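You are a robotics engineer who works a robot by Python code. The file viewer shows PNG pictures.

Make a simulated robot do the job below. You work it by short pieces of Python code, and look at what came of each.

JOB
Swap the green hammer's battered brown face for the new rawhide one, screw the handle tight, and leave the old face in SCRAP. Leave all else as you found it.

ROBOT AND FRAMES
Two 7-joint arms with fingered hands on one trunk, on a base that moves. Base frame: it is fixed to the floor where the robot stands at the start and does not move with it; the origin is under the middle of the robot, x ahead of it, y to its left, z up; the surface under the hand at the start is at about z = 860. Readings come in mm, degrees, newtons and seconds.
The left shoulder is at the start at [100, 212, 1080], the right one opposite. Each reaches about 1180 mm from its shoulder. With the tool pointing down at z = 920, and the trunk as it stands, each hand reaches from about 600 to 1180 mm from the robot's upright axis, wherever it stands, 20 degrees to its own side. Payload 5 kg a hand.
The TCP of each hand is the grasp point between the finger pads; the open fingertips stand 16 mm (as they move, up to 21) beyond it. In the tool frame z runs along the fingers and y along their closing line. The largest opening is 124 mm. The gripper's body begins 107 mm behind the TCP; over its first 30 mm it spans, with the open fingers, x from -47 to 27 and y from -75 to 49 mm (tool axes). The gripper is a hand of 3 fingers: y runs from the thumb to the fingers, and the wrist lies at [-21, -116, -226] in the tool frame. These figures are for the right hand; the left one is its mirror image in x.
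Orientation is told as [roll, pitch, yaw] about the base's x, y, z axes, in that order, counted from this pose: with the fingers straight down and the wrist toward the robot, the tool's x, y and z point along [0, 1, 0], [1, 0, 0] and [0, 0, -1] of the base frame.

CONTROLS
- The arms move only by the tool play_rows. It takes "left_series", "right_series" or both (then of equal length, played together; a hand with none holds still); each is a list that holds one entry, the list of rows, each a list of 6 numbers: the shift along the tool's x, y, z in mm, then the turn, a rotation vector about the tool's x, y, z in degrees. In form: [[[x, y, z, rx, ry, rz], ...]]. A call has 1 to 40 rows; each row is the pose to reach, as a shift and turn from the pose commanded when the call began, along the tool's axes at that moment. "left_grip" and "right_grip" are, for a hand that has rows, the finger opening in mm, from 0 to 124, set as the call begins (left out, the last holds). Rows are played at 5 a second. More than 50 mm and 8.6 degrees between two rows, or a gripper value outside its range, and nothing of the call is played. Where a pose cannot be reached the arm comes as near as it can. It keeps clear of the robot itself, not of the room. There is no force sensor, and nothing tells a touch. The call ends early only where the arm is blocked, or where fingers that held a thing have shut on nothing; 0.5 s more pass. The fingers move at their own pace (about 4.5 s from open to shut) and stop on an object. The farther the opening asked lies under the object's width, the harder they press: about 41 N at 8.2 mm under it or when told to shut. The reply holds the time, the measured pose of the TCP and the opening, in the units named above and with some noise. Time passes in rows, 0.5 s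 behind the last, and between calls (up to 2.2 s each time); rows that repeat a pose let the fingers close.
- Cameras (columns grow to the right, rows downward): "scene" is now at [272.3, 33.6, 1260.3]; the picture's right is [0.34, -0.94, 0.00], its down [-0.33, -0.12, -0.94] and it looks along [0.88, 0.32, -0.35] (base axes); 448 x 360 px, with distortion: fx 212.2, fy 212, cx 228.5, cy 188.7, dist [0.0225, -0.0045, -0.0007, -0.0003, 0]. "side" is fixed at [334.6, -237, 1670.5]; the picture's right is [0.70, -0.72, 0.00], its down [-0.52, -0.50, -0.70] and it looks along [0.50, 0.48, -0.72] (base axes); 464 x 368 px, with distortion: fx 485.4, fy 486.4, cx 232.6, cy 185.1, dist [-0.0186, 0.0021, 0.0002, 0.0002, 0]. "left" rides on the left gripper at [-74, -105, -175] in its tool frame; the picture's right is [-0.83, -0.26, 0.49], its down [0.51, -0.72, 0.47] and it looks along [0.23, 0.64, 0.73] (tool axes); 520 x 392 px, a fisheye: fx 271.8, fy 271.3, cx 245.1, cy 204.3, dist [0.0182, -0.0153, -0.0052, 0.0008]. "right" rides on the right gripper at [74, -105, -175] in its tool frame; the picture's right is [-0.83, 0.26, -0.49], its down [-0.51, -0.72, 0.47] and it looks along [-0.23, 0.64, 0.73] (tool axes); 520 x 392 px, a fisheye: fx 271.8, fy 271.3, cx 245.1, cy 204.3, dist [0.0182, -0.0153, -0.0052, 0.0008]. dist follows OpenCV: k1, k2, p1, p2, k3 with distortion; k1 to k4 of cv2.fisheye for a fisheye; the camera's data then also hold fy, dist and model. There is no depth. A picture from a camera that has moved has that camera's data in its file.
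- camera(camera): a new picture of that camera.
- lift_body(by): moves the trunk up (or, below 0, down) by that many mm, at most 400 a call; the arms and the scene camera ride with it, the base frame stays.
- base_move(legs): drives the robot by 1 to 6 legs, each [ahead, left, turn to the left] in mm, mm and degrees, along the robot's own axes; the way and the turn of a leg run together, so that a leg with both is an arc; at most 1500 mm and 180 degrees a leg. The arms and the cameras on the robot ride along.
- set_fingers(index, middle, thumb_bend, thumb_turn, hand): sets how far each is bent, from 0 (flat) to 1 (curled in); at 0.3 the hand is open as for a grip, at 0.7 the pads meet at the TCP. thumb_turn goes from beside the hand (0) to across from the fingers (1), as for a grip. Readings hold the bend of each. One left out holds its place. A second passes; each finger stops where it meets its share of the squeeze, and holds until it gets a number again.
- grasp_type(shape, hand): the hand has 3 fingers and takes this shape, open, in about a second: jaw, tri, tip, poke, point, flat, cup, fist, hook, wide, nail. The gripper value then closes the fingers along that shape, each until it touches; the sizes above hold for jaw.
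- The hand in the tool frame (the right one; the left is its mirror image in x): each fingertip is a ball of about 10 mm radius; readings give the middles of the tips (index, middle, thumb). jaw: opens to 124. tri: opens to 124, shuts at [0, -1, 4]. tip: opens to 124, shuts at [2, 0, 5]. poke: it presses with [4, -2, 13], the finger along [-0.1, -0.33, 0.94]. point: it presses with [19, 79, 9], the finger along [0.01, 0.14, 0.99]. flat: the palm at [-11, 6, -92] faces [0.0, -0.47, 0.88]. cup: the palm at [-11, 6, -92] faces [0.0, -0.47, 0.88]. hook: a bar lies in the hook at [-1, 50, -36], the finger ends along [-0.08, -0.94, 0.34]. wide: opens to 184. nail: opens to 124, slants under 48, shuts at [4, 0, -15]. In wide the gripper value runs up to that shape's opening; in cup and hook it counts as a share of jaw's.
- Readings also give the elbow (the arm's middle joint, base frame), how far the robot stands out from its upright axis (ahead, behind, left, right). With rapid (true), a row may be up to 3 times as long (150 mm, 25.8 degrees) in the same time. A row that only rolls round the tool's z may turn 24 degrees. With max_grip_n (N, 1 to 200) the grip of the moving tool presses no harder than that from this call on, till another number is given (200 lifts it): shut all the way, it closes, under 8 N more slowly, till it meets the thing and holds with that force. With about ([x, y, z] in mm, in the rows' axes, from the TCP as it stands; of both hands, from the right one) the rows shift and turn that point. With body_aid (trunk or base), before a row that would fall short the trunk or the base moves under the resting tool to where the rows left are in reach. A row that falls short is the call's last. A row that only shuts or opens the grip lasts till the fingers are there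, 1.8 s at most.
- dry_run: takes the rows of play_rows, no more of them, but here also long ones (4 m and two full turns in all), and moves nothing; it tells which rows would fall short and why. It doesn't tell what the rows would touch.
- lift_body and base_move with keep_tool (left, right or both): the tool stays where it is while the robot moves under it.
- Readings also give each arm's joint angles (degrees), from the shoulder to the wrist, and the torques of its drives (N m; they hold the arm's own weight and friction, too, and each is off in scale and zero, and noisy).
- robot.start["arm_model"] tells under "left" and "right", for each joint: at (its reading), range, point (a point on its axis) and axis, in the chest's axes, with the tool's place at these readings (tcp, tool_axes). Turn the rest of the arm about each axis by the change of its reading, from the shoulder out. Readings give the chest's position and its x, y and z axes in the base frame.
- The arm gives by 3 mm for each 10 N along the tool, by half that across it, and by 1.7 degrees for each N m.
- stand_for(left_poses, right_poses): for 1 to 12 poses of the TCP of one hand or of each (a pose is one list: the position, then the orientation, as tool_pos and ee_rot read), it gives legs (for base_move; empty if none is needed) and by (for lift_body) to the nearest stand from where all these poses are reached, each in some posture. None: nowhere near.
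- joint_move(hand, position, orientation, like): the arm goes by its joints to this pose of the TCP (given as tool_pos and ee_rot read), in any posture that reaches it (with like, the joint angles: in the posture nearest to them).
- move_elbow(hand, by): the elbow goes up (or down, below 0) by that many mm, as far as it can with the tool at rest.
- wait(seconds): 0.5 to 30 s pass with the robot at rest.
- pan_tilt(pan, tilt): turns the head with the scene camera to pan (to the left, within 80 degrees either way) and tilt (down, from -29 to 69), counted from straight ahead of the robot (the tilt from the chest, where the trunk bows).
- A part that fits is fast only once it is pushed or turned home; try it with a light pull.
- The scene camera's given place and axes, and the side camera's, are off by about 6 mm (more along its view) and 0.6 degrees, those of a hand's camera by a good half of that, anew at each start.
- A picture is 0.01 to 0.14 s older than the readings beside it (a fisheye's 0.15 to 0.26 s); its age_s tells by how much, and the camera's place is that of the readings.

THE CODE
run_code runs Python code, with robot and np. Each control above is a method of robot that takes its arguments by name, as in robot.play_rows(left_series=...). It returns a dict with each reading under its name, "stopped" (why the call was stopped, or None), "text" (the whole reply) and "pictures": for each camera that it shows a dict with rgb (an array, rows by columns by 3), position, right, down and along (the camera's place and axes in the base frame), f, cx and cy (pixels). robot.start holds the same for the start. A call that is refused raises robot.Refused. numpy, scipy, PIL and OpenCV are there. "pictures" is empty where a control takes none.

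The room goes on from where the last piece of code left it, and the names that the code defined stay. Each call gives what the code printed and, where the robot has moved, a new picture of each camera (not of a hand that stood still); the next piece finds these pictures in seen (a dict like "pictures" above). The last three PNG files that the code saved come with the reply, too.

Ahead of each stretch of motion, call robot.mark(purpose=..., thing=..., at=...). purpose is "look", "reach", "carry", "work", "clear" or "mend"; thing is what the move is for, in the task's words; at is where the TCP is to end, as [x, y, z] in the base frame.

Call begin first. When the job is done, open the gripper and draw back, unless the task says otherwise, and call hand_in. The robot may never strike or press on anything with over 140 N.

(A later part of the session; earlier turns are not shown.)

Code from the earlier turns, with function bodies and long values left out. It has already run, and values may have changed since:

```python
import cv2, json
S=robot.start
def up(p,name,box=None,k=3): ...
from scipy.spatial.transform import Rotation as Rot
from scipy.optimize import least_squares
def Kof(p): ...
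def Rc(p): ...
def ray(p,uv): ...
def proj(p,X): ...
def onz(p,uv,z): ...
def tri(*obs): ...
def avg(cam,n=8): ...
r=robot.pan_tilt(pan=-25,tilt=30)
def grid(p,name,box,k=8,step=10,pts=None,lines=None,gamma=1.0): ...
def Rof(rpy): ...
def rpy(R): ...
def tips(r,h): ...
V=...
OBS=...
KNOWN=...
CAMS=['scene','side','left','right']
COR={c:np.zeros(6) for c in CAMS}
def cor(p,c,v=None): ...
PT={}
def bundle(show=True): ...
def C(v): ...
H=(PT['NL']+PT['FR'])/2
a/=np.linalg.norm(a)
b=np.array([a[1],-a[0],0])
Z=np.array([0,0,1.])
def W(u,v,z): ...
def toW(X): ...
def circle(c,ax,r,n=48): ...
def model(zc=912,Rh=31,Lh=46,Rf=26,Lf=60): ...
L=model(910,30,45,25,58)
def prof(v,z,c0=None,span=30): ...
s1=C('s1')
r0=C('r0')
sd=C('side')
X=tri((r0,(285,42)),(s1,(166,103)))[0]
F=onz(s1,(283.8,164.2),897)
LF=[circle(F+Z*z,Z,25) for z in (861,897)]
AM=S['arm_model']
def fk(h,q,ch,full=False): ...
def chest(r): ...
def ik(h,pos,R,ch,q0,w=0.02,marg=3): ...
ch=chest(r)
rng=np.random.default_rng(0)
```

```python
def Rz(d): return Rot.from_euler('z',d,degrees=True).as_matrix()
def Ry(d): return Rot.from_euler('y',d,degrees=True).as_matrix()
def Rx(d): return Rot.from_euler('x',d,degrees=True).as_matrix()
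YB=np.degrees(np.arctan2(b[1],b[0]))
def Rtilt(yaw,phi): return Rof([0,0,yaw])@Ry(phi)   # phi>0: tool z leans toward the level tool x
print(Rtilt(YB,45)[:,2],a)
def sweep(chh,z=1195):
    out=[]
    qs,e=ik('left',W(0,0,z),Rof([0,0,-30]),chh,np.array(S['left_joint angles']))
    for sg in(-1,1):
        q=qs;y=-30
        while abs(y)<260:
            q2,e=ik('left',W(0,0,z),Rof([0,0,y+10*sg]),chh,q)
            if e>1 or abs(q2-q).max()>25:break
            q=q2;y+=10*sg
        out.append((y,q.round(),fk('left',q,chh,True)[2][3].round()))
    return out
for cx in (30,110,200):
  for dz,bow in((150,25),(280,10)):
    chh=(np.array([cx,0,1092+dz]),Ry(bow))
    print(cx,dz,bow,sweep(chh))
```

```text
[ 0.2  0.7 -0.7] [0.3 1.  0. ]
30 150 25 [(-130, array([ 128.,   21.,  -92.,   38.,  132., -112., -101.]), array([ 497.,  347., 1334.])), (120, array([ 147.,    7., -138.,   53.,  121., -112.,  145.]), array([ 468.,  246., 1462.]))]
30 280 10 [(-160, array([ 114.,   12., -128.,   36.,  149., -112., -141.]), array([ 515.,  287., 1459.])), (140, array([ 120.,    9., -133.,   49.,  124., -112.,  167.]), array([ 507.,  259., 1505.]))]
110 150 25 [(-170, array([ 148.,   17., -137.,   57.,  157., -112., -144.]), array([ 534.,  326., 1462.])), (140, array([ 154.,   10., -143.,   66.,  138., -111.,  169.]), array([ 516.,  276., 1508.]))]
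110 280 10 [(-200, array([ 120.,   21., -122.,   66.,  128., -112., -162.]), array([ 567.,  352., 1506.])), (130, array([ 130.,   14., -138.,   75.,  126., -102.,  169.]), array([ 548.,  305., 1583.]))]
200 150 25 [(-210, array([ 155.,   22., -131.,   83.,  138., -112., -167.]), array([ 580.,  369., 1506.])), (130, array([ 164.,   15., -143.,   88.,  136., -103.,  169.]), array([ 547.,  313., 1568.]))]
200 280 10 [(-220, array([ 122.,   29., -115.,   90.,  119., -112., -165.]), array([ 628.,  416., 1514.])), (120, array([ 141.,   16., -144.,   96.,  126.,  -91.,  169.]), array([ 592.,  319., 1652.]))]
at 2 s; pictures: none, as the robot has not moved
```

```python
def show(r,hs=('left','right')):
    print('t',r['time_s'],'stopped:',r['stopped'],'base',r['robot x, y, heading'],'chest',r['chest position'])
    for h in hs: print(h,r[h+'_tool_pos'],r[h+'_ee_rot'],'w',r[h+'_width'],'W',toW(r[h+'_tool_pos']),'\n   q',r[h+'_joint angles'],'\n   tq',r[h+'_joint torques'],'\n   tips',r[h+'_fingertips'],'elbow',r[h+'_elbow'])
robot.mark(purpose='reach',thing="green hammer's handle",at=[692,516,1329])
r=robot.lift_body(by=250);show(r);print(r['chest axes'],r['head pan, tilt'],r['trunk travel left (down, up)'],r['stands out'])
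ch=chest(r)
for dx in (0,60,120): print(dx,sweep((ch[0]+[dx,0,0],ch[1])))
```

```text
t 5.1 stopped: None base [3.0, 3.2, 0.2] chest [20.2, -0.5, 1340.2]
left [693.4, 515.8, 1327.6] [-0.2, 0.2, 0.1] w 123.6 W [-234.2  283.6 1327.6] 
   q [76.5, 59.2, -16.8, 96.7, 62.7, -101.6, 14.8] 
   tq [34.15, 16.55, 14.43, 5.23, -0.34, 1.24, 0.13] 
   tips [[-9.1, 71.7, 4.3], [16.3, 70.9, 5.3], [-0.6, -72.3, 2.0]] elbow [276.1, 617.0, 1236.7]
right [660.6, -215.8, 1325.3] [0.1, 0.0, 0.0] w 123.9 W [ -42.5 -423.2 1325.3] 
   q [100.7, 51.8, -53.6, 115.9, -112.3, 100.8, -126.2] 
   tq [36.33, 1.65, 14.33, -2.37, -0.92, -0.97, -0.07] 
   tips [[9.9, 70.6, 4.3], [-15.4, 72.1, 5.6], [0.3, -72.1, 2.1]] elbow [357.5, -569.6, 1323.4]
[[0.9585, 0.0, -0.285], [0.0, 1.0, 0.0], [0.285, 0.0, 0.9585]] [-24.9, 30.1] [-518.0, 45.0] [789.0, 260.0, 706.0, 663.0]
0 [(-140, array([ 114.,   18.,  -96.,   36.,  130., -112., -115.]), array([ 501.,  329., 1389.])), (140, array([ 129.,    4., -143.,   44.,  132., -112.,  161.]), array([ 492.,  226., 1493.]))]
60 [(-190, array([ 130.,   14., -133.,   55.,  142., -112., -162.]), array([ 540.,  304., 1500.])), (140, array([ 137.,    9., -144.,   64.,  135., -105.,  169.]), array([ 524.,  267., 1551.]))]
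120 [(-210, array([ 132.,   22., -123.,   75.,  127., -112., -167.]), array([ 578.,  365., 1512.])), (130, array([ 144.,   13., -143.,   81.,  131., -100.,  169.]), array([ 552.,  302., 1595.]))]
at 5 s; pictures: scene, right, left, side
```

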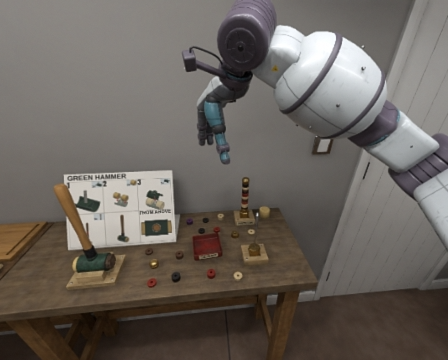

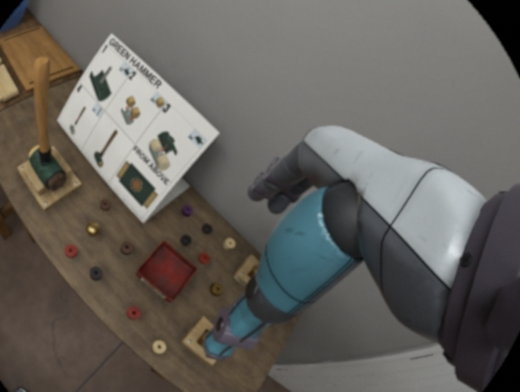

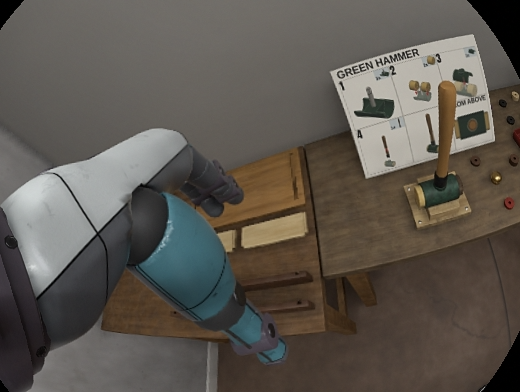

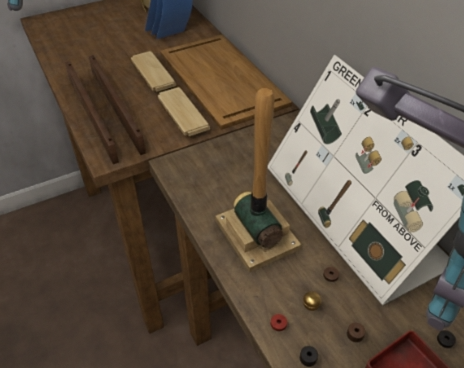

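```python
A2={c:avg(c,5) for c in ['scene','side','left','right']}
V['s2']=('scene',A2['scene']);V['l2']=('left',A2['left']);V['r2']=('right',A2['right'])
Fc=np.array([873,-543,882.])
poses={'cap':(W(0,0,925),Rtilt(YB,0)),'capdown':(W(-10,150,876),Rtilt(YB,0)),'old':(W(0,-36,925),Rtilt(YB,0)),'tray':(W(68,-385,905),Rtilt(YB,0)),
'new90':(Fc,Rtilt(YB+90,-45)),'new70':(Fc,Rtilt(YB+70,-45)),'newup':(Fc+Z*150,Rtilt(YB+80,-45)),'place':(W(0,-42,920),Rtilt(YB,45))}
for dx in (0,100):
    chh=(ch[0]+[dx,0,0],ch[1])
    for n,(p,R) in poses.items():
        q,e=ik('right',p,R,chh,np.array(r['right_joint angles']));pts=fk('right',q,chh,True)[2]
        print(dx,n,round(e,1),q.round(),'elb',toW(pts[3]).round(),'wr',toW(pts[5]).round())
grid(C('s2'),'a.png',(180,165,300,290),9,lines=LF,pts=[PT[n] for n in ['red2','cr','pur','rodtop']])
grid(C('l2'),'b.png',(395,70,520,235),7,pts=[PT[n] for n in ['sNL','sNR','sFR','w1','red1','top','circ','shL']])
```

```text
0 cap 0.0 [  85.    2.  -80.   67. -150.   85.  -97.] elb [-215. -453. 1165.] wr [-116.  -21. 1150.]
0 capdown 19.6 [  88.  -20.  -90.   33. -143.   68.  -97.] elb [-300. -295. 1196.] wr [-134.  105. 1103.]
0 old 0.0 [  84.    6.  -79.   74. -150.   86.  -97.] elb [-206. -491. 1157.] wr [-116.  -57. 1150.]
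0 tray 0.0 [  74.   44.  -70.   99. -148.   77. -107.] elb [-240. -805. 1145.] wr [ -48. -406. 1130.]
0 new90 0.0 [ 106.   55. -131.   64. -161.  -22. -163.] elb [-237. -876. 1309.] wr [ 115. -786. 1056.]
0 new70 0.0 [ 101.   58. -119.   73. -150.    4. -169.] elb [-253. -895. 1292.] wr [  84. -730. 1056.]
0 newup 18.8 [ 128.   58. -144.   79. -161.   -8. -153.] elb [-267. -907. 1407.] wr [  90. -761. 1189.]
0 place 2.6 [  81.   25.  -87.   89. -161.   45.  -58.] elb [-198. -645. 1140.] wr [-114. -216. 1066.]
100 cap 0.0 [  82.    7.  -81.   86. -152.   95.  -89.] elb [-118. -464. 1138.] wr [-116.  -21. 1150.]
100 capdown 0.0 [  83.  -14.  -85.   54. -152.   84.  -90.] elb [-188. -307. 1154.] wr [-126.  129. 1101.]
100 old 0.0 [  81.   11.  -80.   91. -153.   96.  -89.] elb [-113. -500. 1131.] wr [-116.  -57. 1150.]
100 tray 0.0 [  69.   51.  -70.  114. -151.   82. -100.] elb [-177. -830. 1146.] wr [ -48. -406. 1130.]
100 new90 3.0 [ 112.   67. -135.   82. -161.  -15. -169.] elb [-205. -922. 1330.] wr [ 117. -786. 1058.]
100 new70 0.0 [  93.   71. -107.   90. -159.   12. -169.] elb [-234. -944. 1279.] wr [  84. -730. 1056.]
100 newup 32.4 [ 134.   72. -144.   97. -154.    3. -169.] elb [-249. -957. 1385.] wr [  83. -750. 1177.]
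100 place 23.2 [  87.   29.  -96.  104. -161.   53.  -47.] elb [ -90. -643. 1181.] wr [ -99. -211. 1084.]
at 5 s; pictures: a.png, b.png
```

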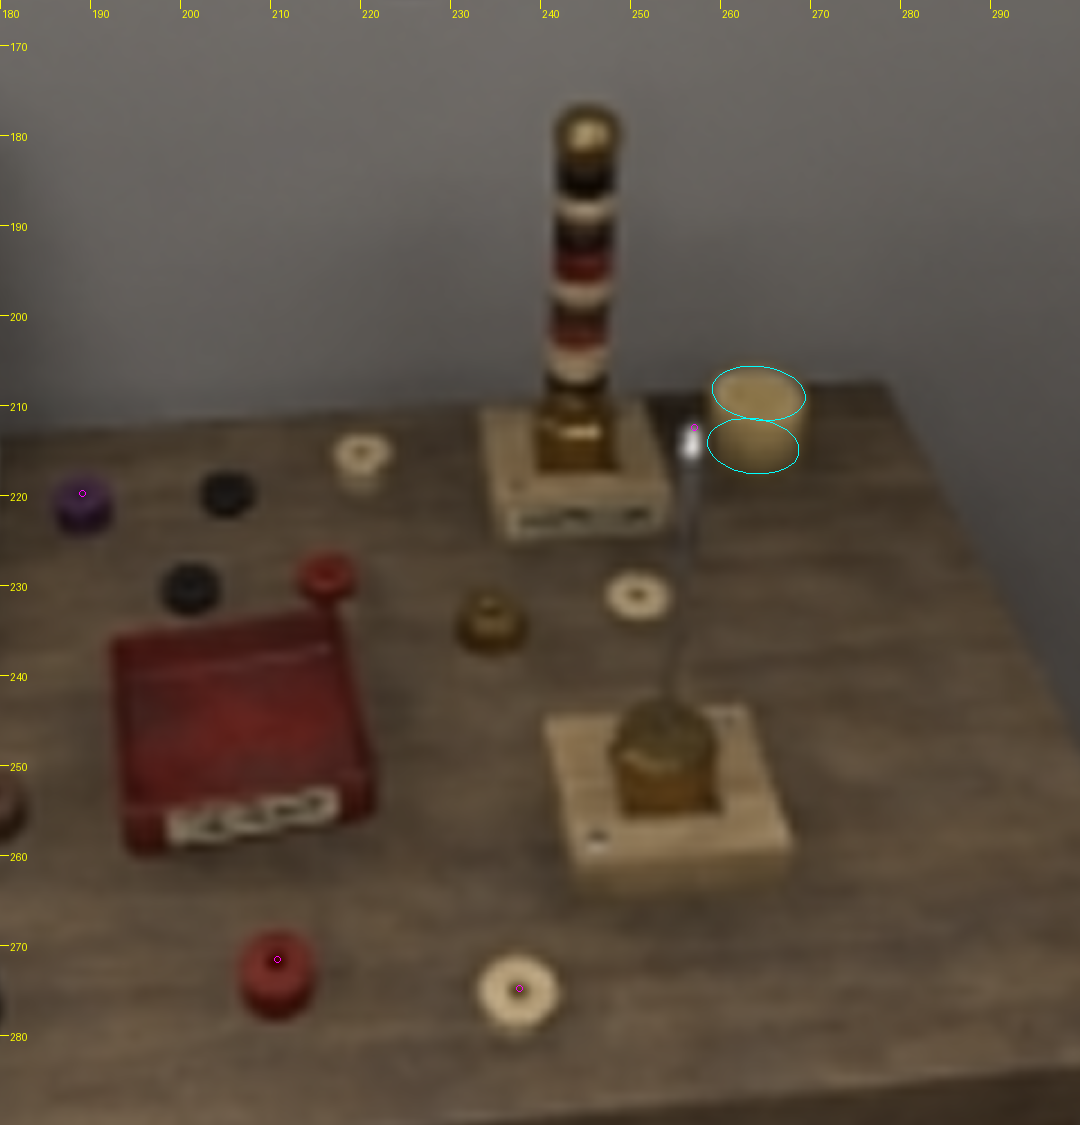

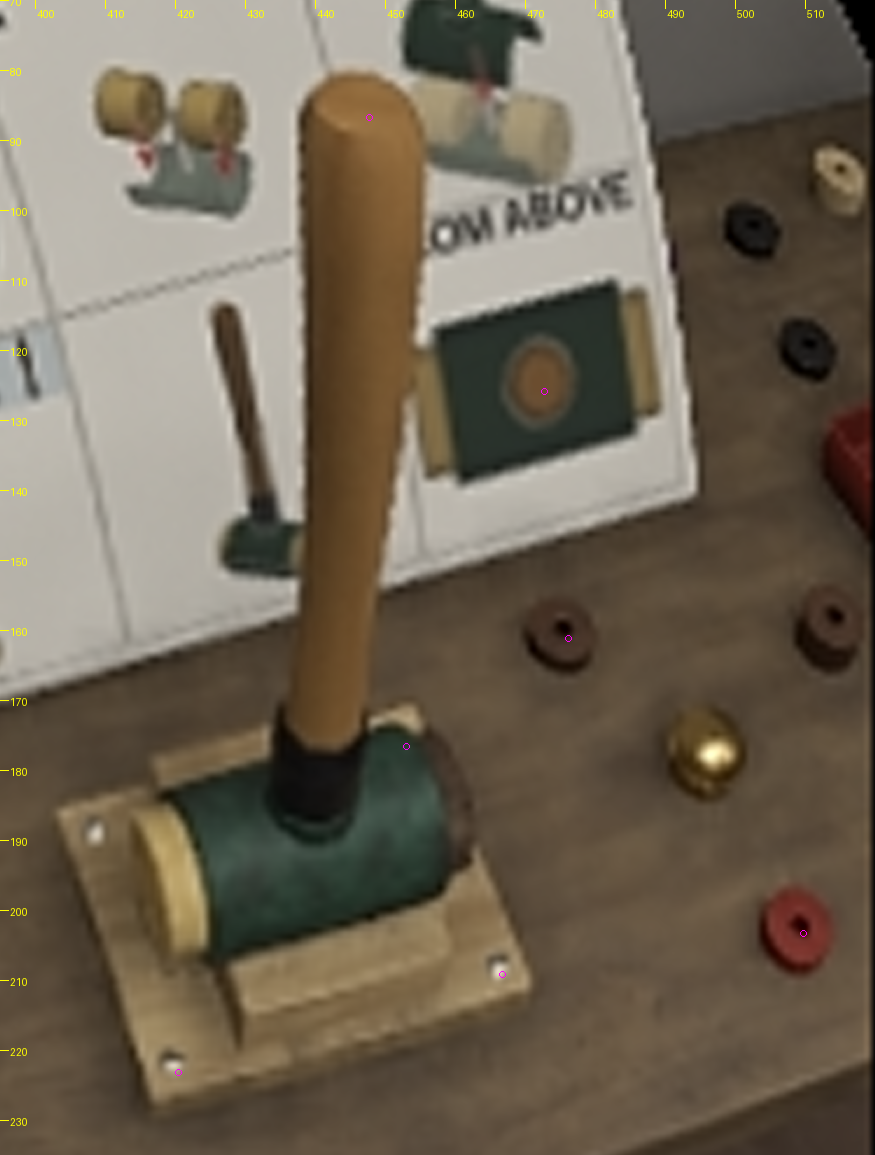

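```python
robot.mark(purpose='reach',thing="green hammer's handle",at=[773,516,1328])
r=robot.base_move(legs=[[80,0,0]]);show(r)
r=robot.pan_tilt(pan=12,tilt=42);print(r['head pan, tilt'])
A3={c:avg(c,5) for c in ['scene','side','left']}
V['s3']=('scene',A3['scene']);V['l3']=('left',A3['left'])
KP=[PT[n] for n in ['sNL','sNR','sFR','w1','red1','top','circ','shL','blk1','w2','shR']]
def around(p,X,name,half=50,k=10,**kw):
    u=proj(p,X);hx,hy=(half,half) if np.isscalar(half) else half
    grid(p,name,(int(u[0]-hx),int(u[1]-hy),int(u[0]+hx),int(u[1]+hy)),k,**kw)
around(C('s3'),W(0,-70,1030),'a.png',(70,75),8,pts=KP)
around(C('l3'),W(0,-70,1050),'b.png',(70,85),7,pts=KP)
```

```text
t 6.8 stopped: None base [78.3, 0.8, -0.1] chest [103.3, -0.6, 1339.2]
left [774.0, 516.4, 1329.5] [-0.2, 0.1, 0.1] w 123.9 W [-157.6  308.7 1329.5] 
   q [76.7, 59.2, -16.8, 96.7, 62.7, -101.8, 14.8] 
   tq [32.96, 16.21, 14.95, 5.67, -0.11, 1.3, 0.17] 
   tips [[-9.1, 71.7, 4.3], [15.8, 71.5, 4.9], [-0.6, -72.3, 2.0]] elbow [358.9, 618.2, 1241.3]
right [741.9, -217.1, 1327.0] [0.0, 0.1, 0.0] w 124.0 W [  35.3 -399.7 1327. ] 
   q [100.9, 51.7, -53.6, 115.9, -112.4, 101.1, -126.3] 
   tq [35.76, 2.51, 14.07, -2.63, -1.01, -1.11, 0.02] 
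   tips [[9.9, 70.6, 4.3], [-15.4, 72.1, 5.6], [0.3, -72.1, 2.1]] elbow [440.9, -571.2, 1323.7]
[12.0, 42.0]
at 8 s; pictures: scene, right, left, side, a.png, b.png
```

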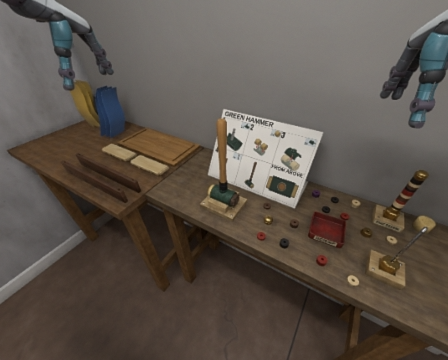

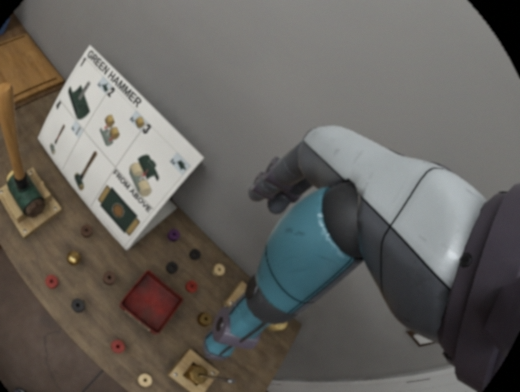

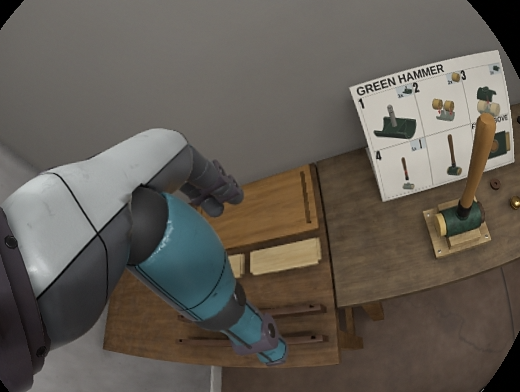

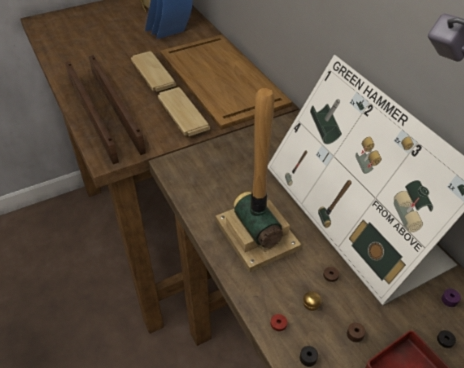

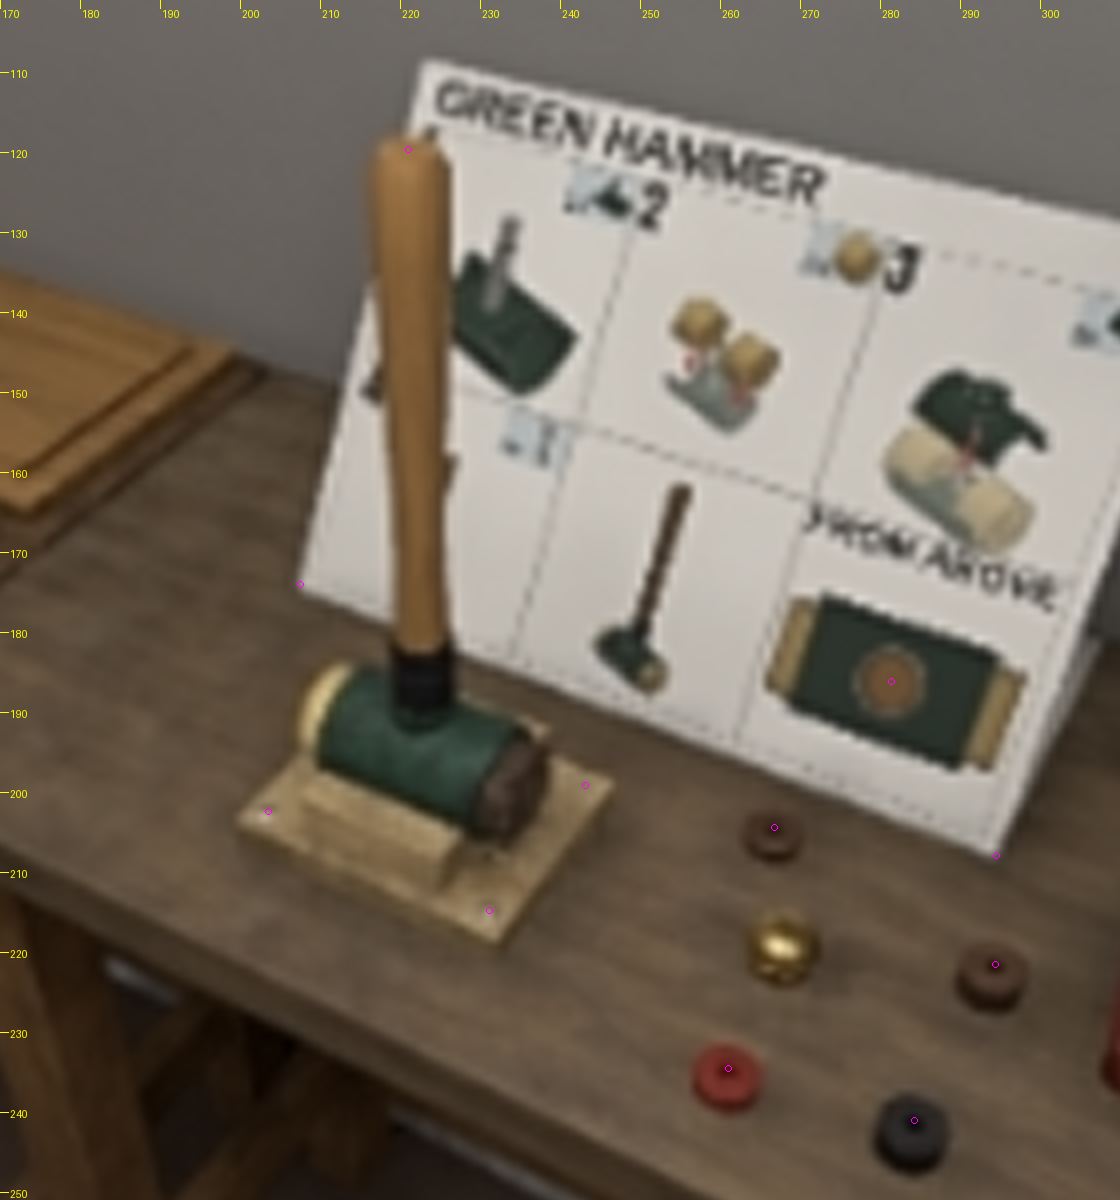

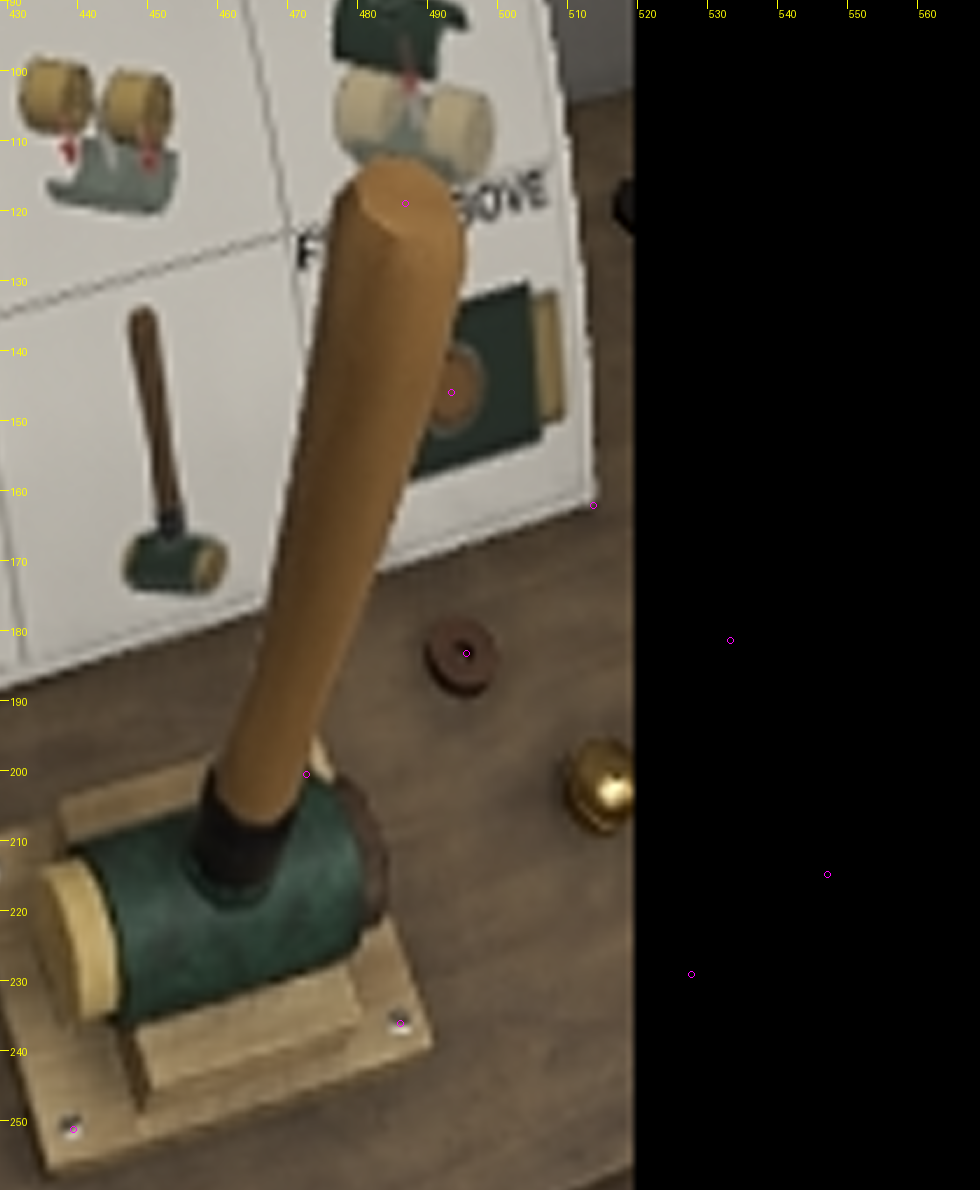

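```python
from scipy.spatial.transform import Slerp
from scipy.ndimage import gaussian_filter1d
CMD={}
def meas(r,h): return np.array(r[h+'_tool_pos'],float),Rof(r[h+'_ee_rot'])
def sync(r,h): CMD[h]=meas(r,h)
sync(r,'left');sync(r,'right')
def path(start,wps,v=40,w=7.5,blend=0.0,ease=True,nmin=1):
    P=[start]+list(wps);ps=[P[0][0]];qs=[Rot.from_matrix(P[0][1]).as_quat()]
    for A_,B_ in zip(P[:-1],P[1:]):
        vv=B_[2] if len(B_)>2 else v
        rv=Rot.from_matrix(A_[1].T@B_[1]).as_rotvec()
        n=max(1,int(np.ceil(20*max(np.linalg.norm(B_[0]-A_[0])/vv,np.degrees(np.linalg.norm(rv))/w))))
        for t in np.arange(1,n+1)/n:
            ps.append(A_[0]+(B_[0]-A_[0])*t);q=Rot.from_matrix(A_[1]@Rot.from_rotvec(rv*t).as_matrix()).as_quat()
            qs.append(q if q@qs[-1]>0 else -q)
    X=np.c_[np.array(ps),np.array(qs)]
    sg=20*(blend if blend else (.5 if ease else 0))
    if sg:
        k=int(2*sg);X=np.r_[np.repeat(X[:1],k,0),X,np.repeat(X[-1:],k,0)];X=gaussian_filter1d(X,sg,axis=0,mode='nearest',truncate=2)
    n=max(nmin,int(np.ceil((len(X)-1)/20)));t=np.linspace(0,len(X)-1,n+1)[1:]
    Y=np.stack([np.interp(t,np.arange(len(X)),X[:,i]) for i in range(7)],1)
    out=[(y[:3],Rot.from_quat(y[3:]).as_matrix()) for y in Y];out[-1]=(np.array(P[-1][0],float),P[-1][1]);return out
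def rows(c,poses): return [[float(x) for x in np.r_[c[1].T@(p-c[0]),np.degrees(Rot.from_matrix(c[1].T@R).as_rotvec())]] for p,R in poses]
def play(h,poses,grip=None,**kw):
    global r
    for i in range(0,len(poses),40):
        pp=poses[i:i+40];k=dict(kw);k[h+'_series']=[rows(CMD[h],pp)]
        if grip is not None and i==0:k[h+'_grip']=grip
        r=robot.play_rows(**k)
        if r['stopped']: print('STOPPED',r['stopped']);print(r['text']);sync(r,h);return False
        CMD[h]=pp[-1]
        extra=[l for l in r['text'].split('\n') if l.split(':')[0] not in S]
        if extra: print(extra)
    return True
def dry(h,poses): 
    st=int(np.ceil(len(poses)/39));pp=poses[st-1::st]
    if len(poses)%st: pp=pp+[poses[-1]]
    print(robot.dry_run(**{h+'_series':[rows(CMD[h],pp)]})['text'])
def err(h): 
    p,R=meas(r,h);print(h,'err',p-CMD[h][0],np.round(np.degrees(Rot.from_matrix(R@CMD[h][1].T).as_rotvec()),2).tolist())
AX=np.array([4,1,0.]);HX=W(0.3,0.3,0)
def hp(yaw,z): R=Rof([0,0,yaw]);return (HX+Z*z-R@AX,R)
mid=(np.array([815,340,1315.]),Rof([0,0,-80]))
P1=path(CMD['left'],[mid,hp(-160,1255)],w=8.3)
print(len(P1))
dry('left',P1[2::3]+[P1[-1],hp(-160,1190)]+[hp(y,1190) for y in range(-145,141,15)])
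```

```text
22
every row is in reach
left fingertips at the last pose, as now bent (base frame): [[786.0, 229.0, 1185.0], [769.0, 211.0, 1184.0], [890.0, 131.0, 1187.0]]
at 8 s; pictures: scene, side
```

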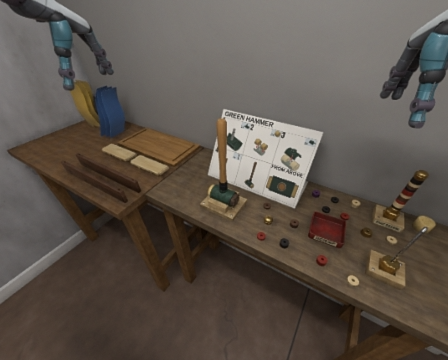

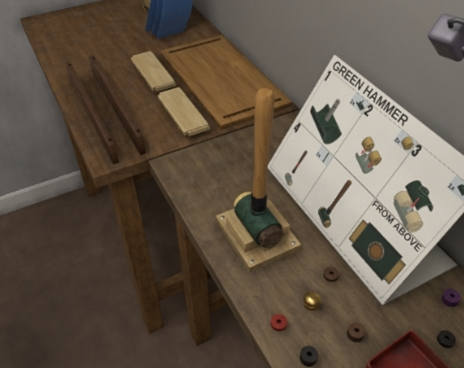

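```python
robot.mark(purpose='reach',thing="green hammer's handle",at=hp(-160,1190)[0].tolist())
play('left',P1,grip=62);show(r,['left']);err('left')
def snap(tag,cams=('side','scene','left'),n=4):
    for c in cams: V[c+tag]=(c,avg(c,n))
snap('4')
LH=[circle(HX+Z*1217,Z,13),circle(HX+Z*1195,Z,16),circle(HX+Z*986,Z,15.5)]
around(C('left4'),HX+Z*1217,'a.png',90,6,lines=LH,pts=tips(r,'left'))
around(C('side4'),HX+Z*1240,'b.png',50,10,lines=LH,pts=tips(r,'left'))
around(C('scene4'),HX+Z*1240,'c.png',40,10,lines=LH,pts=tips(r,'left'))
```

```text
["left joints allow a turn about the tool's z of: [40.0, -300.0]"]
t 13.1 stopped: None base [78.1, 0.8, -0.1] chest [102.6, 0.5, 1340.8]
left [831.3, 179.4, 1252.4] [-0.1, -0.3, -159.8] w 61.9 W [  -0.4    5.2 1252.4] 
   q [122.0, 26.5, -102.0, 58.3, 135.6, -115.2, -121.2] 
   tq [52.92, -3.21, 15.51, -1.7, 0.99, -0.81, 0.06] 
   tips [[-8.7, 40.8, 5.6], [15.8, 41.3, 4.6], [0.2, -42.3, 3.2]] elbow [551.6, 395.0, 1446.1]
left err [ 1.3  0.8 -2.6] [-0.01, 0.32, 0.2]
at 13 s; pictures: scene, left, side, a.png, b.png, c.png
```

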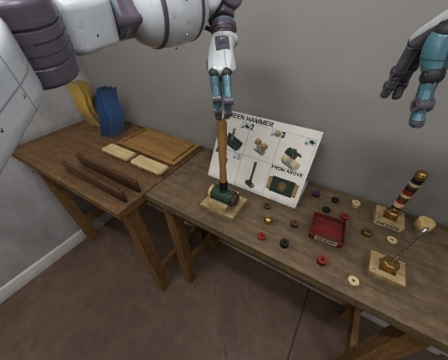

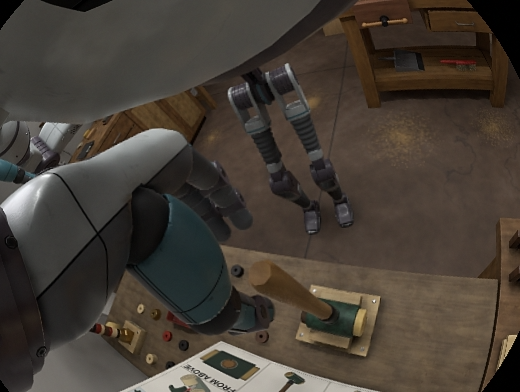

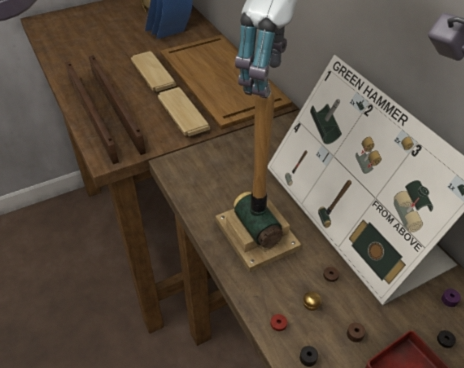

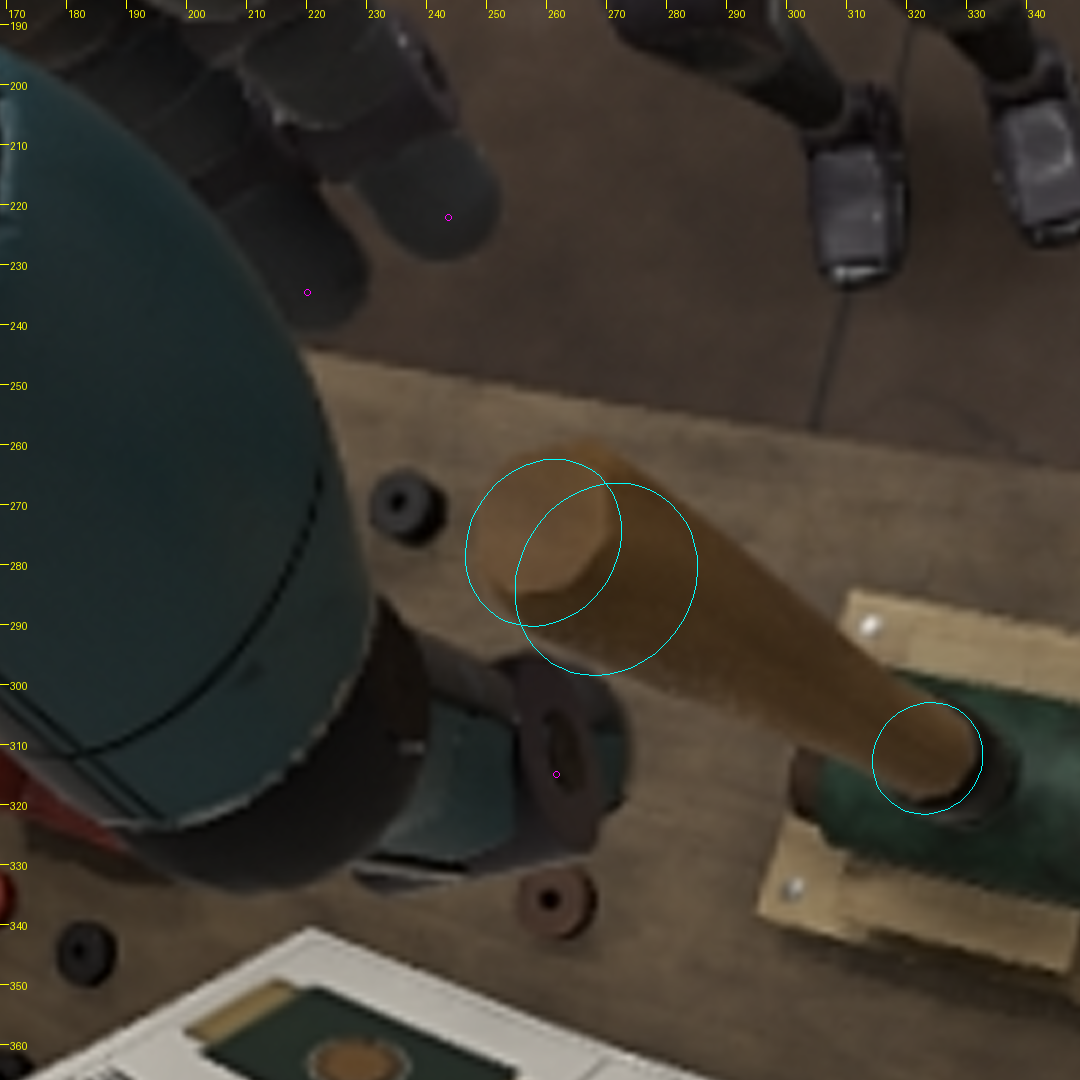

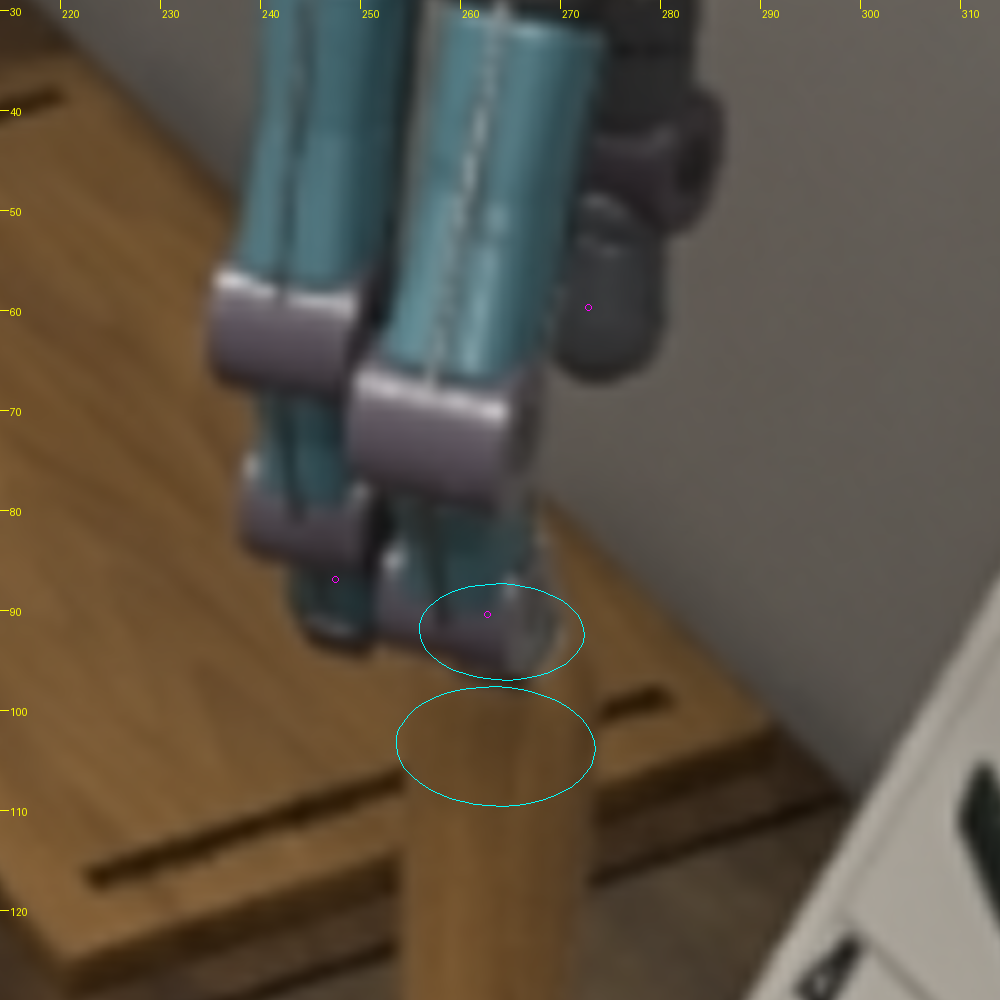

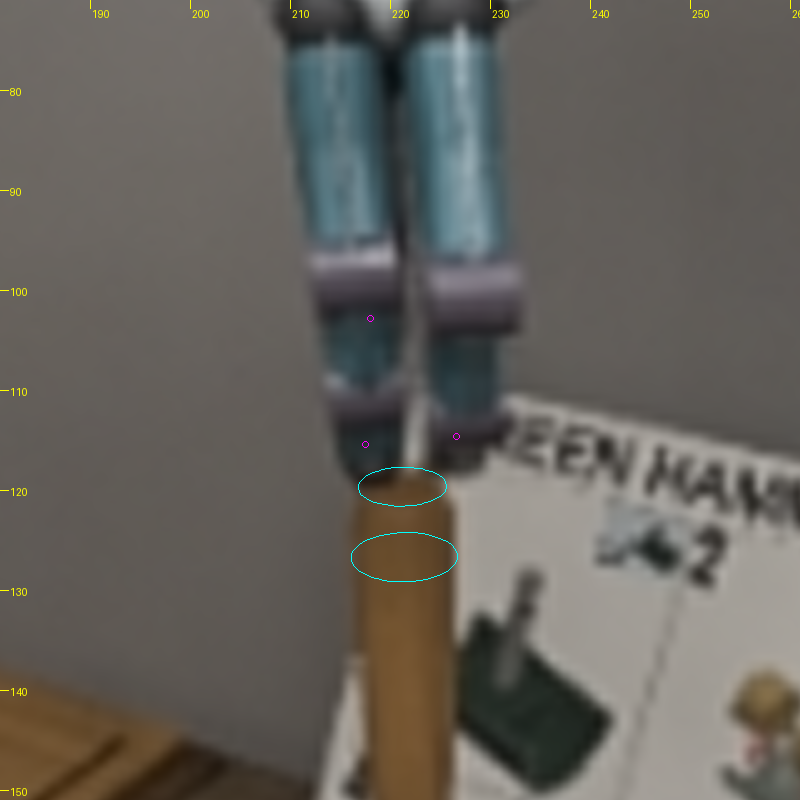

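```python
grid(C('left4'),'a.png',(285,275,395,365),10,gamma=.8)
grid(C('left4'),'b.png',(195,195,305,305),10,gamma=.5)
print(r['text'])
```

```text
time_s: 13.1
left_tool_pos: [831.3, 179.4, 1252.4]
left_ee_rot: [-0.1, -0.3, -159.8]
left_width: 61.9
left_shape: jaw
left_bend: [0.5, 0.5, 0.5, 1.0]
left_fingertips: [[-8.7, 40.8, 5.6], [15.8, 41.3, 4.6], [0.2, -42.3, 3.2]]
left_joint angles: [122.0, 26.5, -102.0, 58.3, 135.6, -115.2, -121.2]
left_joint torques: [52.92, -3.21, 15.51, -1.7, 0.99, -0.81, 0.06]
left_elbow: [551.6, 395.0, 1446.1]
right_tool_pos: [741.6, -215.5, 1325.6]
right_ee_rot: [0.0, 0.1, 0.0]
right_width: 124.0
right_shape: jaw
right_bend: [0.3, 0.3, 0.3, 0.97]
right_fingertips: [[9.9, 70.6, 4.3], [-15.4, 72.1, 5.6], [0.3, -72.1, 2.1]]
right_joint angles: [100.9, 51.7, -53.7, 115.9, -112.4, 101.0, -126.2]
right_joint torques: [36.29, 1.83, 13.95, -2.99, -0.98, -1.11, -0.07]
right_elbow: [440.9, -571.2, 1323.7]
left joints allow a turn about the tool's z of: [40.0, -300.0]
trunk travel left (down, up): [-518.0, 45.0]
robot x, y, heading: [78.1, 0.8, -0.1]
stands out: [932.0, 260.0, 482.0, 662.0]
chest position: [102.6, 0.5, 1340.8]
chest axes: [[0.9588, -0.0004, -0.2841], [0.0004, 1.0, -0.0002], [0.2841, 0.0001, 0.9588]]
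head pan, tilt: [12.0, 42.0]
at 13 s; pictures: a.png, b.png
```

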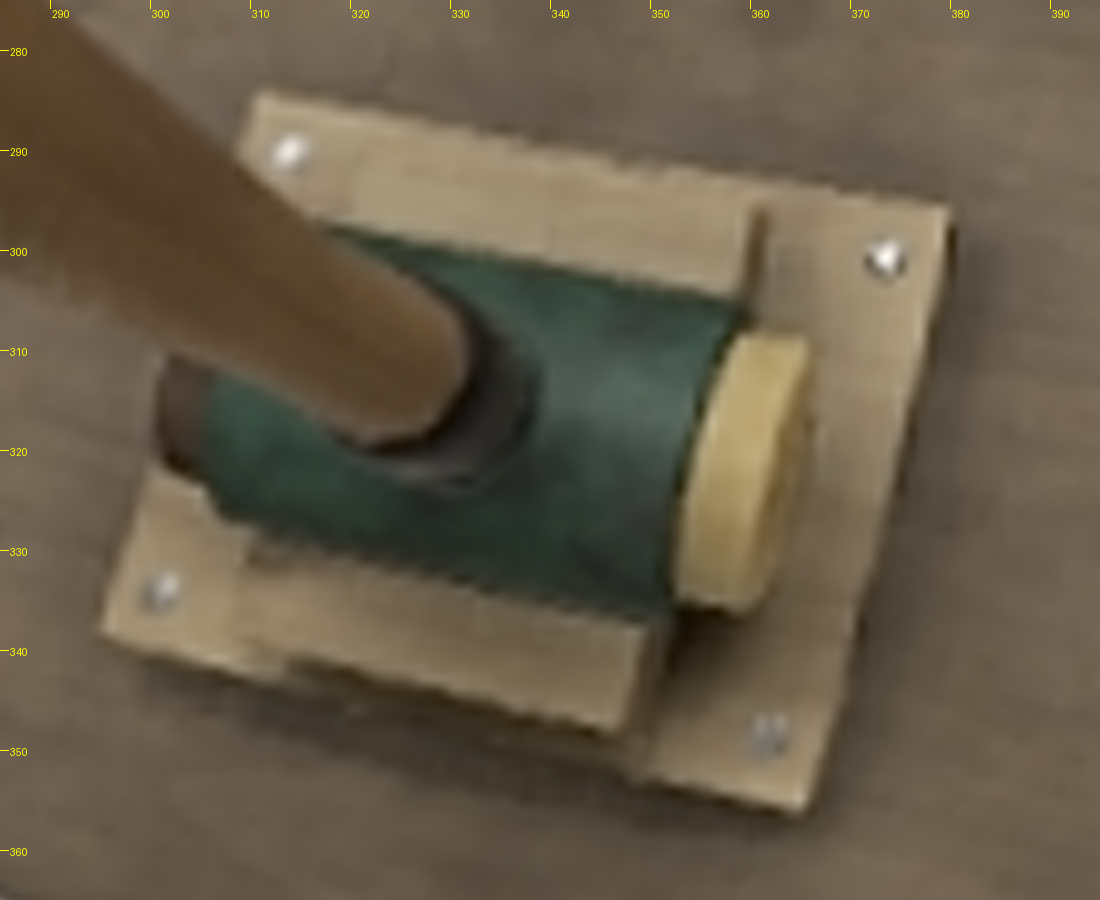

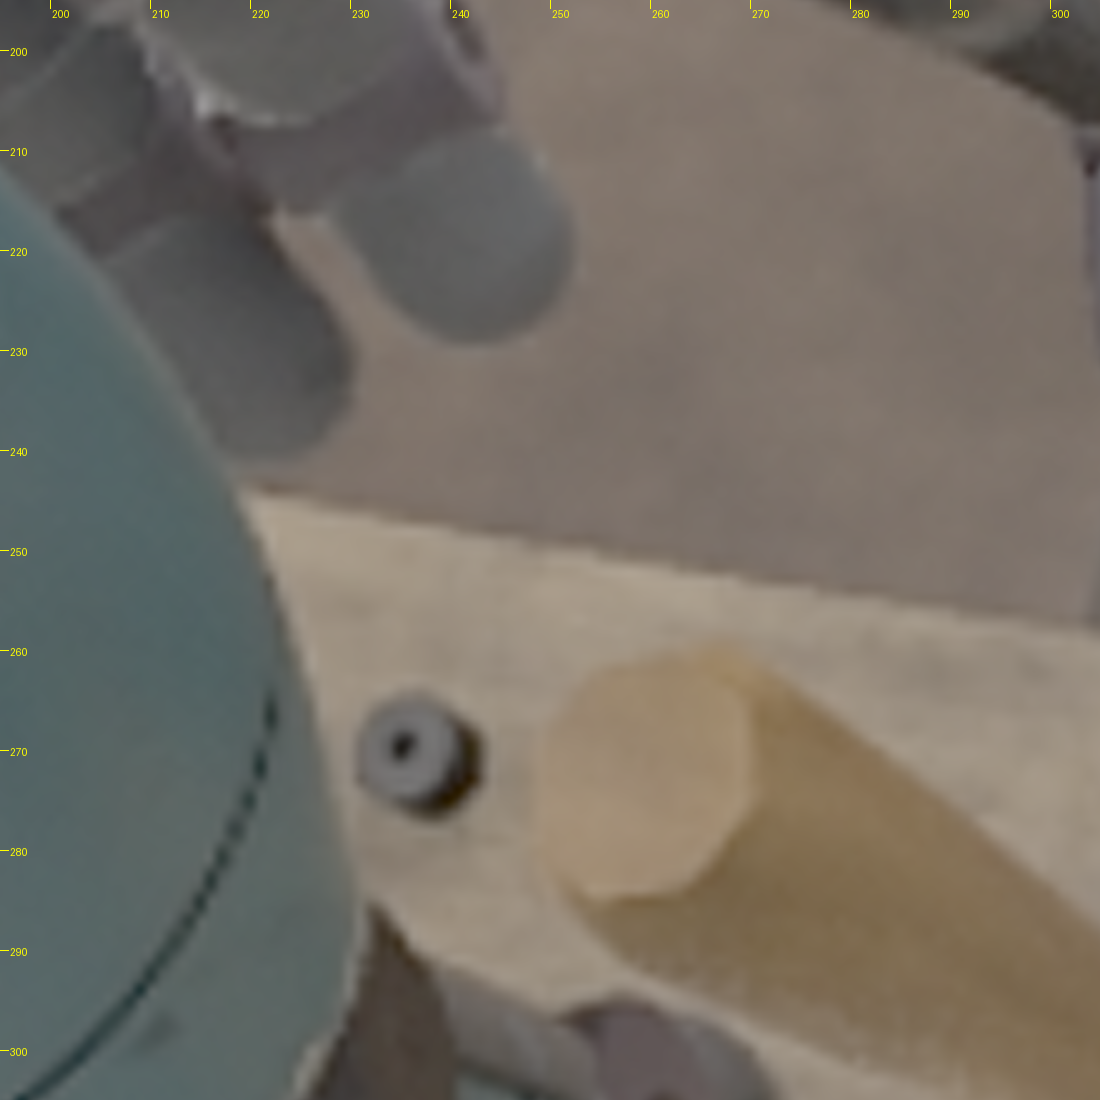

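```python
OBS['left4']=dict(NR=(310.4,284),NL=(380.3,295.5),FL=(365.5,356.3),FR=(295,338),sNR=(314.1,290.1),sNL=(373.5,300.8),sFL=(361.9,348.4),sFR=(301.2,334.1),top=(259.3,272.9),blk1=(235.3,269.5),w1=(260.5,335.9),Lix4=(242.4,219.3),Lmi4=(220.8,231.8))
T=tips(r,'left');KNOWN.update(Lix4=T[0],Lmi4=T[1],Lth4=T[2])
OBS['side']['Lth4']=(274,60.6)
OBS['l2']=dict(sNL=(419.7,222),sNR=(466.3,208.2),sFL=(408.6,188.7),w1=(475.4,159.7),red1=(509.3,202),top=(446.3,84.8),circ=(471.9,124.4),NL=(416.7,227.3),NR=(471,210.6),FL=(403,185.4))
OBS['l3']=dict(sNL=(439.1,251),sNR=(486.1,235.9),w1=(495.7,182.9),top=(486.4,117.9),NL=(435.7,257),NR=(490.9,239))
def bundle(show=True):
    names=sorted({n for v in OBS for n in OBS[v] if n in KNOWN or sum(n in OBS[w] for w in OBS)>1})
    X0=[KNOWN[n] if n in KNOWN else tri(*[(cor(V[v][1],V[v][0]),OBS[v][n]) for v in OBS if n in OBS[v]])[0] for n in names]
    vs=list(OBS);nv=len(vs)
    def f(x,rep=False):
        c={k:x[6*i:6*i+6] for i,k in enumerate(CAMS)};E=x[24:24+6*nv].reshape(-1,6);X=dict(zip(names,x[24+6*nv:].reshape(-1,3)));res=[]
        for k in CAMS:
            s=1 if k in('scene','side') else .55
            res+=list(c[k]/(s*np.array([3.5,3.5,6,.4,.4,.4])))
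        for v,e6 in zip(vs,E):
            res+=list(e6/np.array([.5,.5,.5,.07,.07,.07]))
            p=cor(V[v][1],None,c[V[v][0]]+(0 if V[v][0]=='side' else e6)); ns=[n for n in OBS[v] if n in X]
            e=proj(p,np.array([X[n] for n in ns]))-np.array([OBS[v][n] for n in ns]); res+=list(e.ravel()/.3)
            if rep: print(v,'rms %.2f'%np.sqrt((e**2).mean()),np.round(e6,2).tolist(),[(n,a) for n,a in zip(ns,e) if abs(a).max()>.8])
        for n in KNOWN:
            if n in X: res+=list((X[n]-KNOWN[n])/1.0)
        for grp in (['NL','NR','FR','FL'],['sNL','sNR','sFR','sFL'],['shR','shL']):
            z=np.array([X[n][2] for n in grp if n in X]); res+=list((z-z.mean())/(.5 if len(grp)>2 else 1.5))
        return np.array(res)
    s=least_squares(f,np.r_[np.concatenate([COR[c] for c in CAMS]),np.zeros(6*nv),np.ravel(X0)],loss='soft_l1',f_scale=2,max_nfev=25)
    f(s.x,True)
    for i,k in enumerate(CAMS): COR[k]=s.x[6*i:6*i+6]; print(k,np.round(COR[k],2).tolist())
    PT.update(zip(names,s.x[24+6*nv:].reshape(-1,3)))
    if show:
        for n in names: print(n,toW(PT[n]),(PT[n]-KNOWN[n]) if n in KNOWN else '')
bundle()
```

```text
side rms 0.17 [-0.0, 0.0, -0.0, 0.0, 0.0, -0.0] []
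l0 rms 0.17 [-0.44, -0.53, 0.31, 0.04, -0.08, -0.08] []
r0 rms 0.20 [-0.01, 0.15, -0.03, -0.02, 0.02, -0.01] []
s0 rms 0.18 [-0.13, 0.1, 0.18, -0.0, -0.02, 0.02] []
s1 rms 0.17 [0.11, -0.0, -0.13, -0.01, 0.0, -0.03] []
left4 rms 0.16 [0.03, 0.21, -0.03, 0.02, -0.01, -0.01] []
l2 rms 0.17 [0.34, 0.45, -0.23, -0.07, 0.07, 0.1] []
l3 rms 0.12 [0.1, -0.07, 0.0, 0.02, -0.01, -0.02] []
scene [-0.8, 6.93, 8.91, -0.45, -0.81, -0.43]
side [-1.28, 1.51, 7.12, 0.06, 0.01, -0.02]
left [0.76, 1.11, 2.64, 0.11, -0.26, -0.27]
right [-0.19, 2.78, -1.5, -0.22, 0.29, -0.07]
FL [ 61.5  75.7 875.6] 
FR [ 60.2 -74.1 875.6] 
Lix [-165.3  297.3 1075.4] [-0.2  0.9  0.9]
Lix4 [ -37.8  -13.6 1247.4] [-0.  -0.6  0.4]
Lmi4 [ -23.6  -32.  1247.6] [-0.1  0.6 -0.4]
Lth [-305.2  260.6 1076.5] [-0.7  0.  -0.3]
Lth4 [  33.6   30.4 1248.6] [ 0.3 -0.8 -0.3]
NL [-59.6  75.8 875.6] 
NR [-59.6 -74.  875.5] 
Rix [  20.4 -393.7 1072.3] [ 0.1 -0.3  0.7]
Rmi [  29.5 -416.6 1070.7] [0.3 0.4 0.4]
Rth [-112.9 -446.2 1073.7] [-0.2 -0.2 -0.1]
bFRo [ 50.8 -41.9 907.6] 
bNLo [-51.1  40.5 901.7] 
bNRo [-51.  -39.2 902.2] 
blk1 [ -57.5 -274.6  876. ] 
circ [ 154.5 -179.5  918.2] 
cr [ -76.2 -490.2  869.4] 
pur [ 242.7 -306.4  875.5] 
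red1 [ -67.8 -195.1  868.3] 
red2 [ -58.7 -397.1  877.2] 
rodtop [   5.1 -564.2 1074.5] 
sFL [ 47.9  64.8 876.6] 
sFR [ 48.  -63.3 876.6] 
sNL [-48.   64.8 876.3] 
sNR [-48.4 -63.1 876.5] 
shB [ 312.2 -257.6  863. ] 
shL [125.3 167.  860.8] 
shR [ 122.9 -255.7  860.3] 
top [  -0.     1.2 1217.7] 
w1 [  77.3 -155.5  868.1] 
w2 [  41.3 -277.8  876. ]
at 13 s; pictures: none, as the robot has not moved
```

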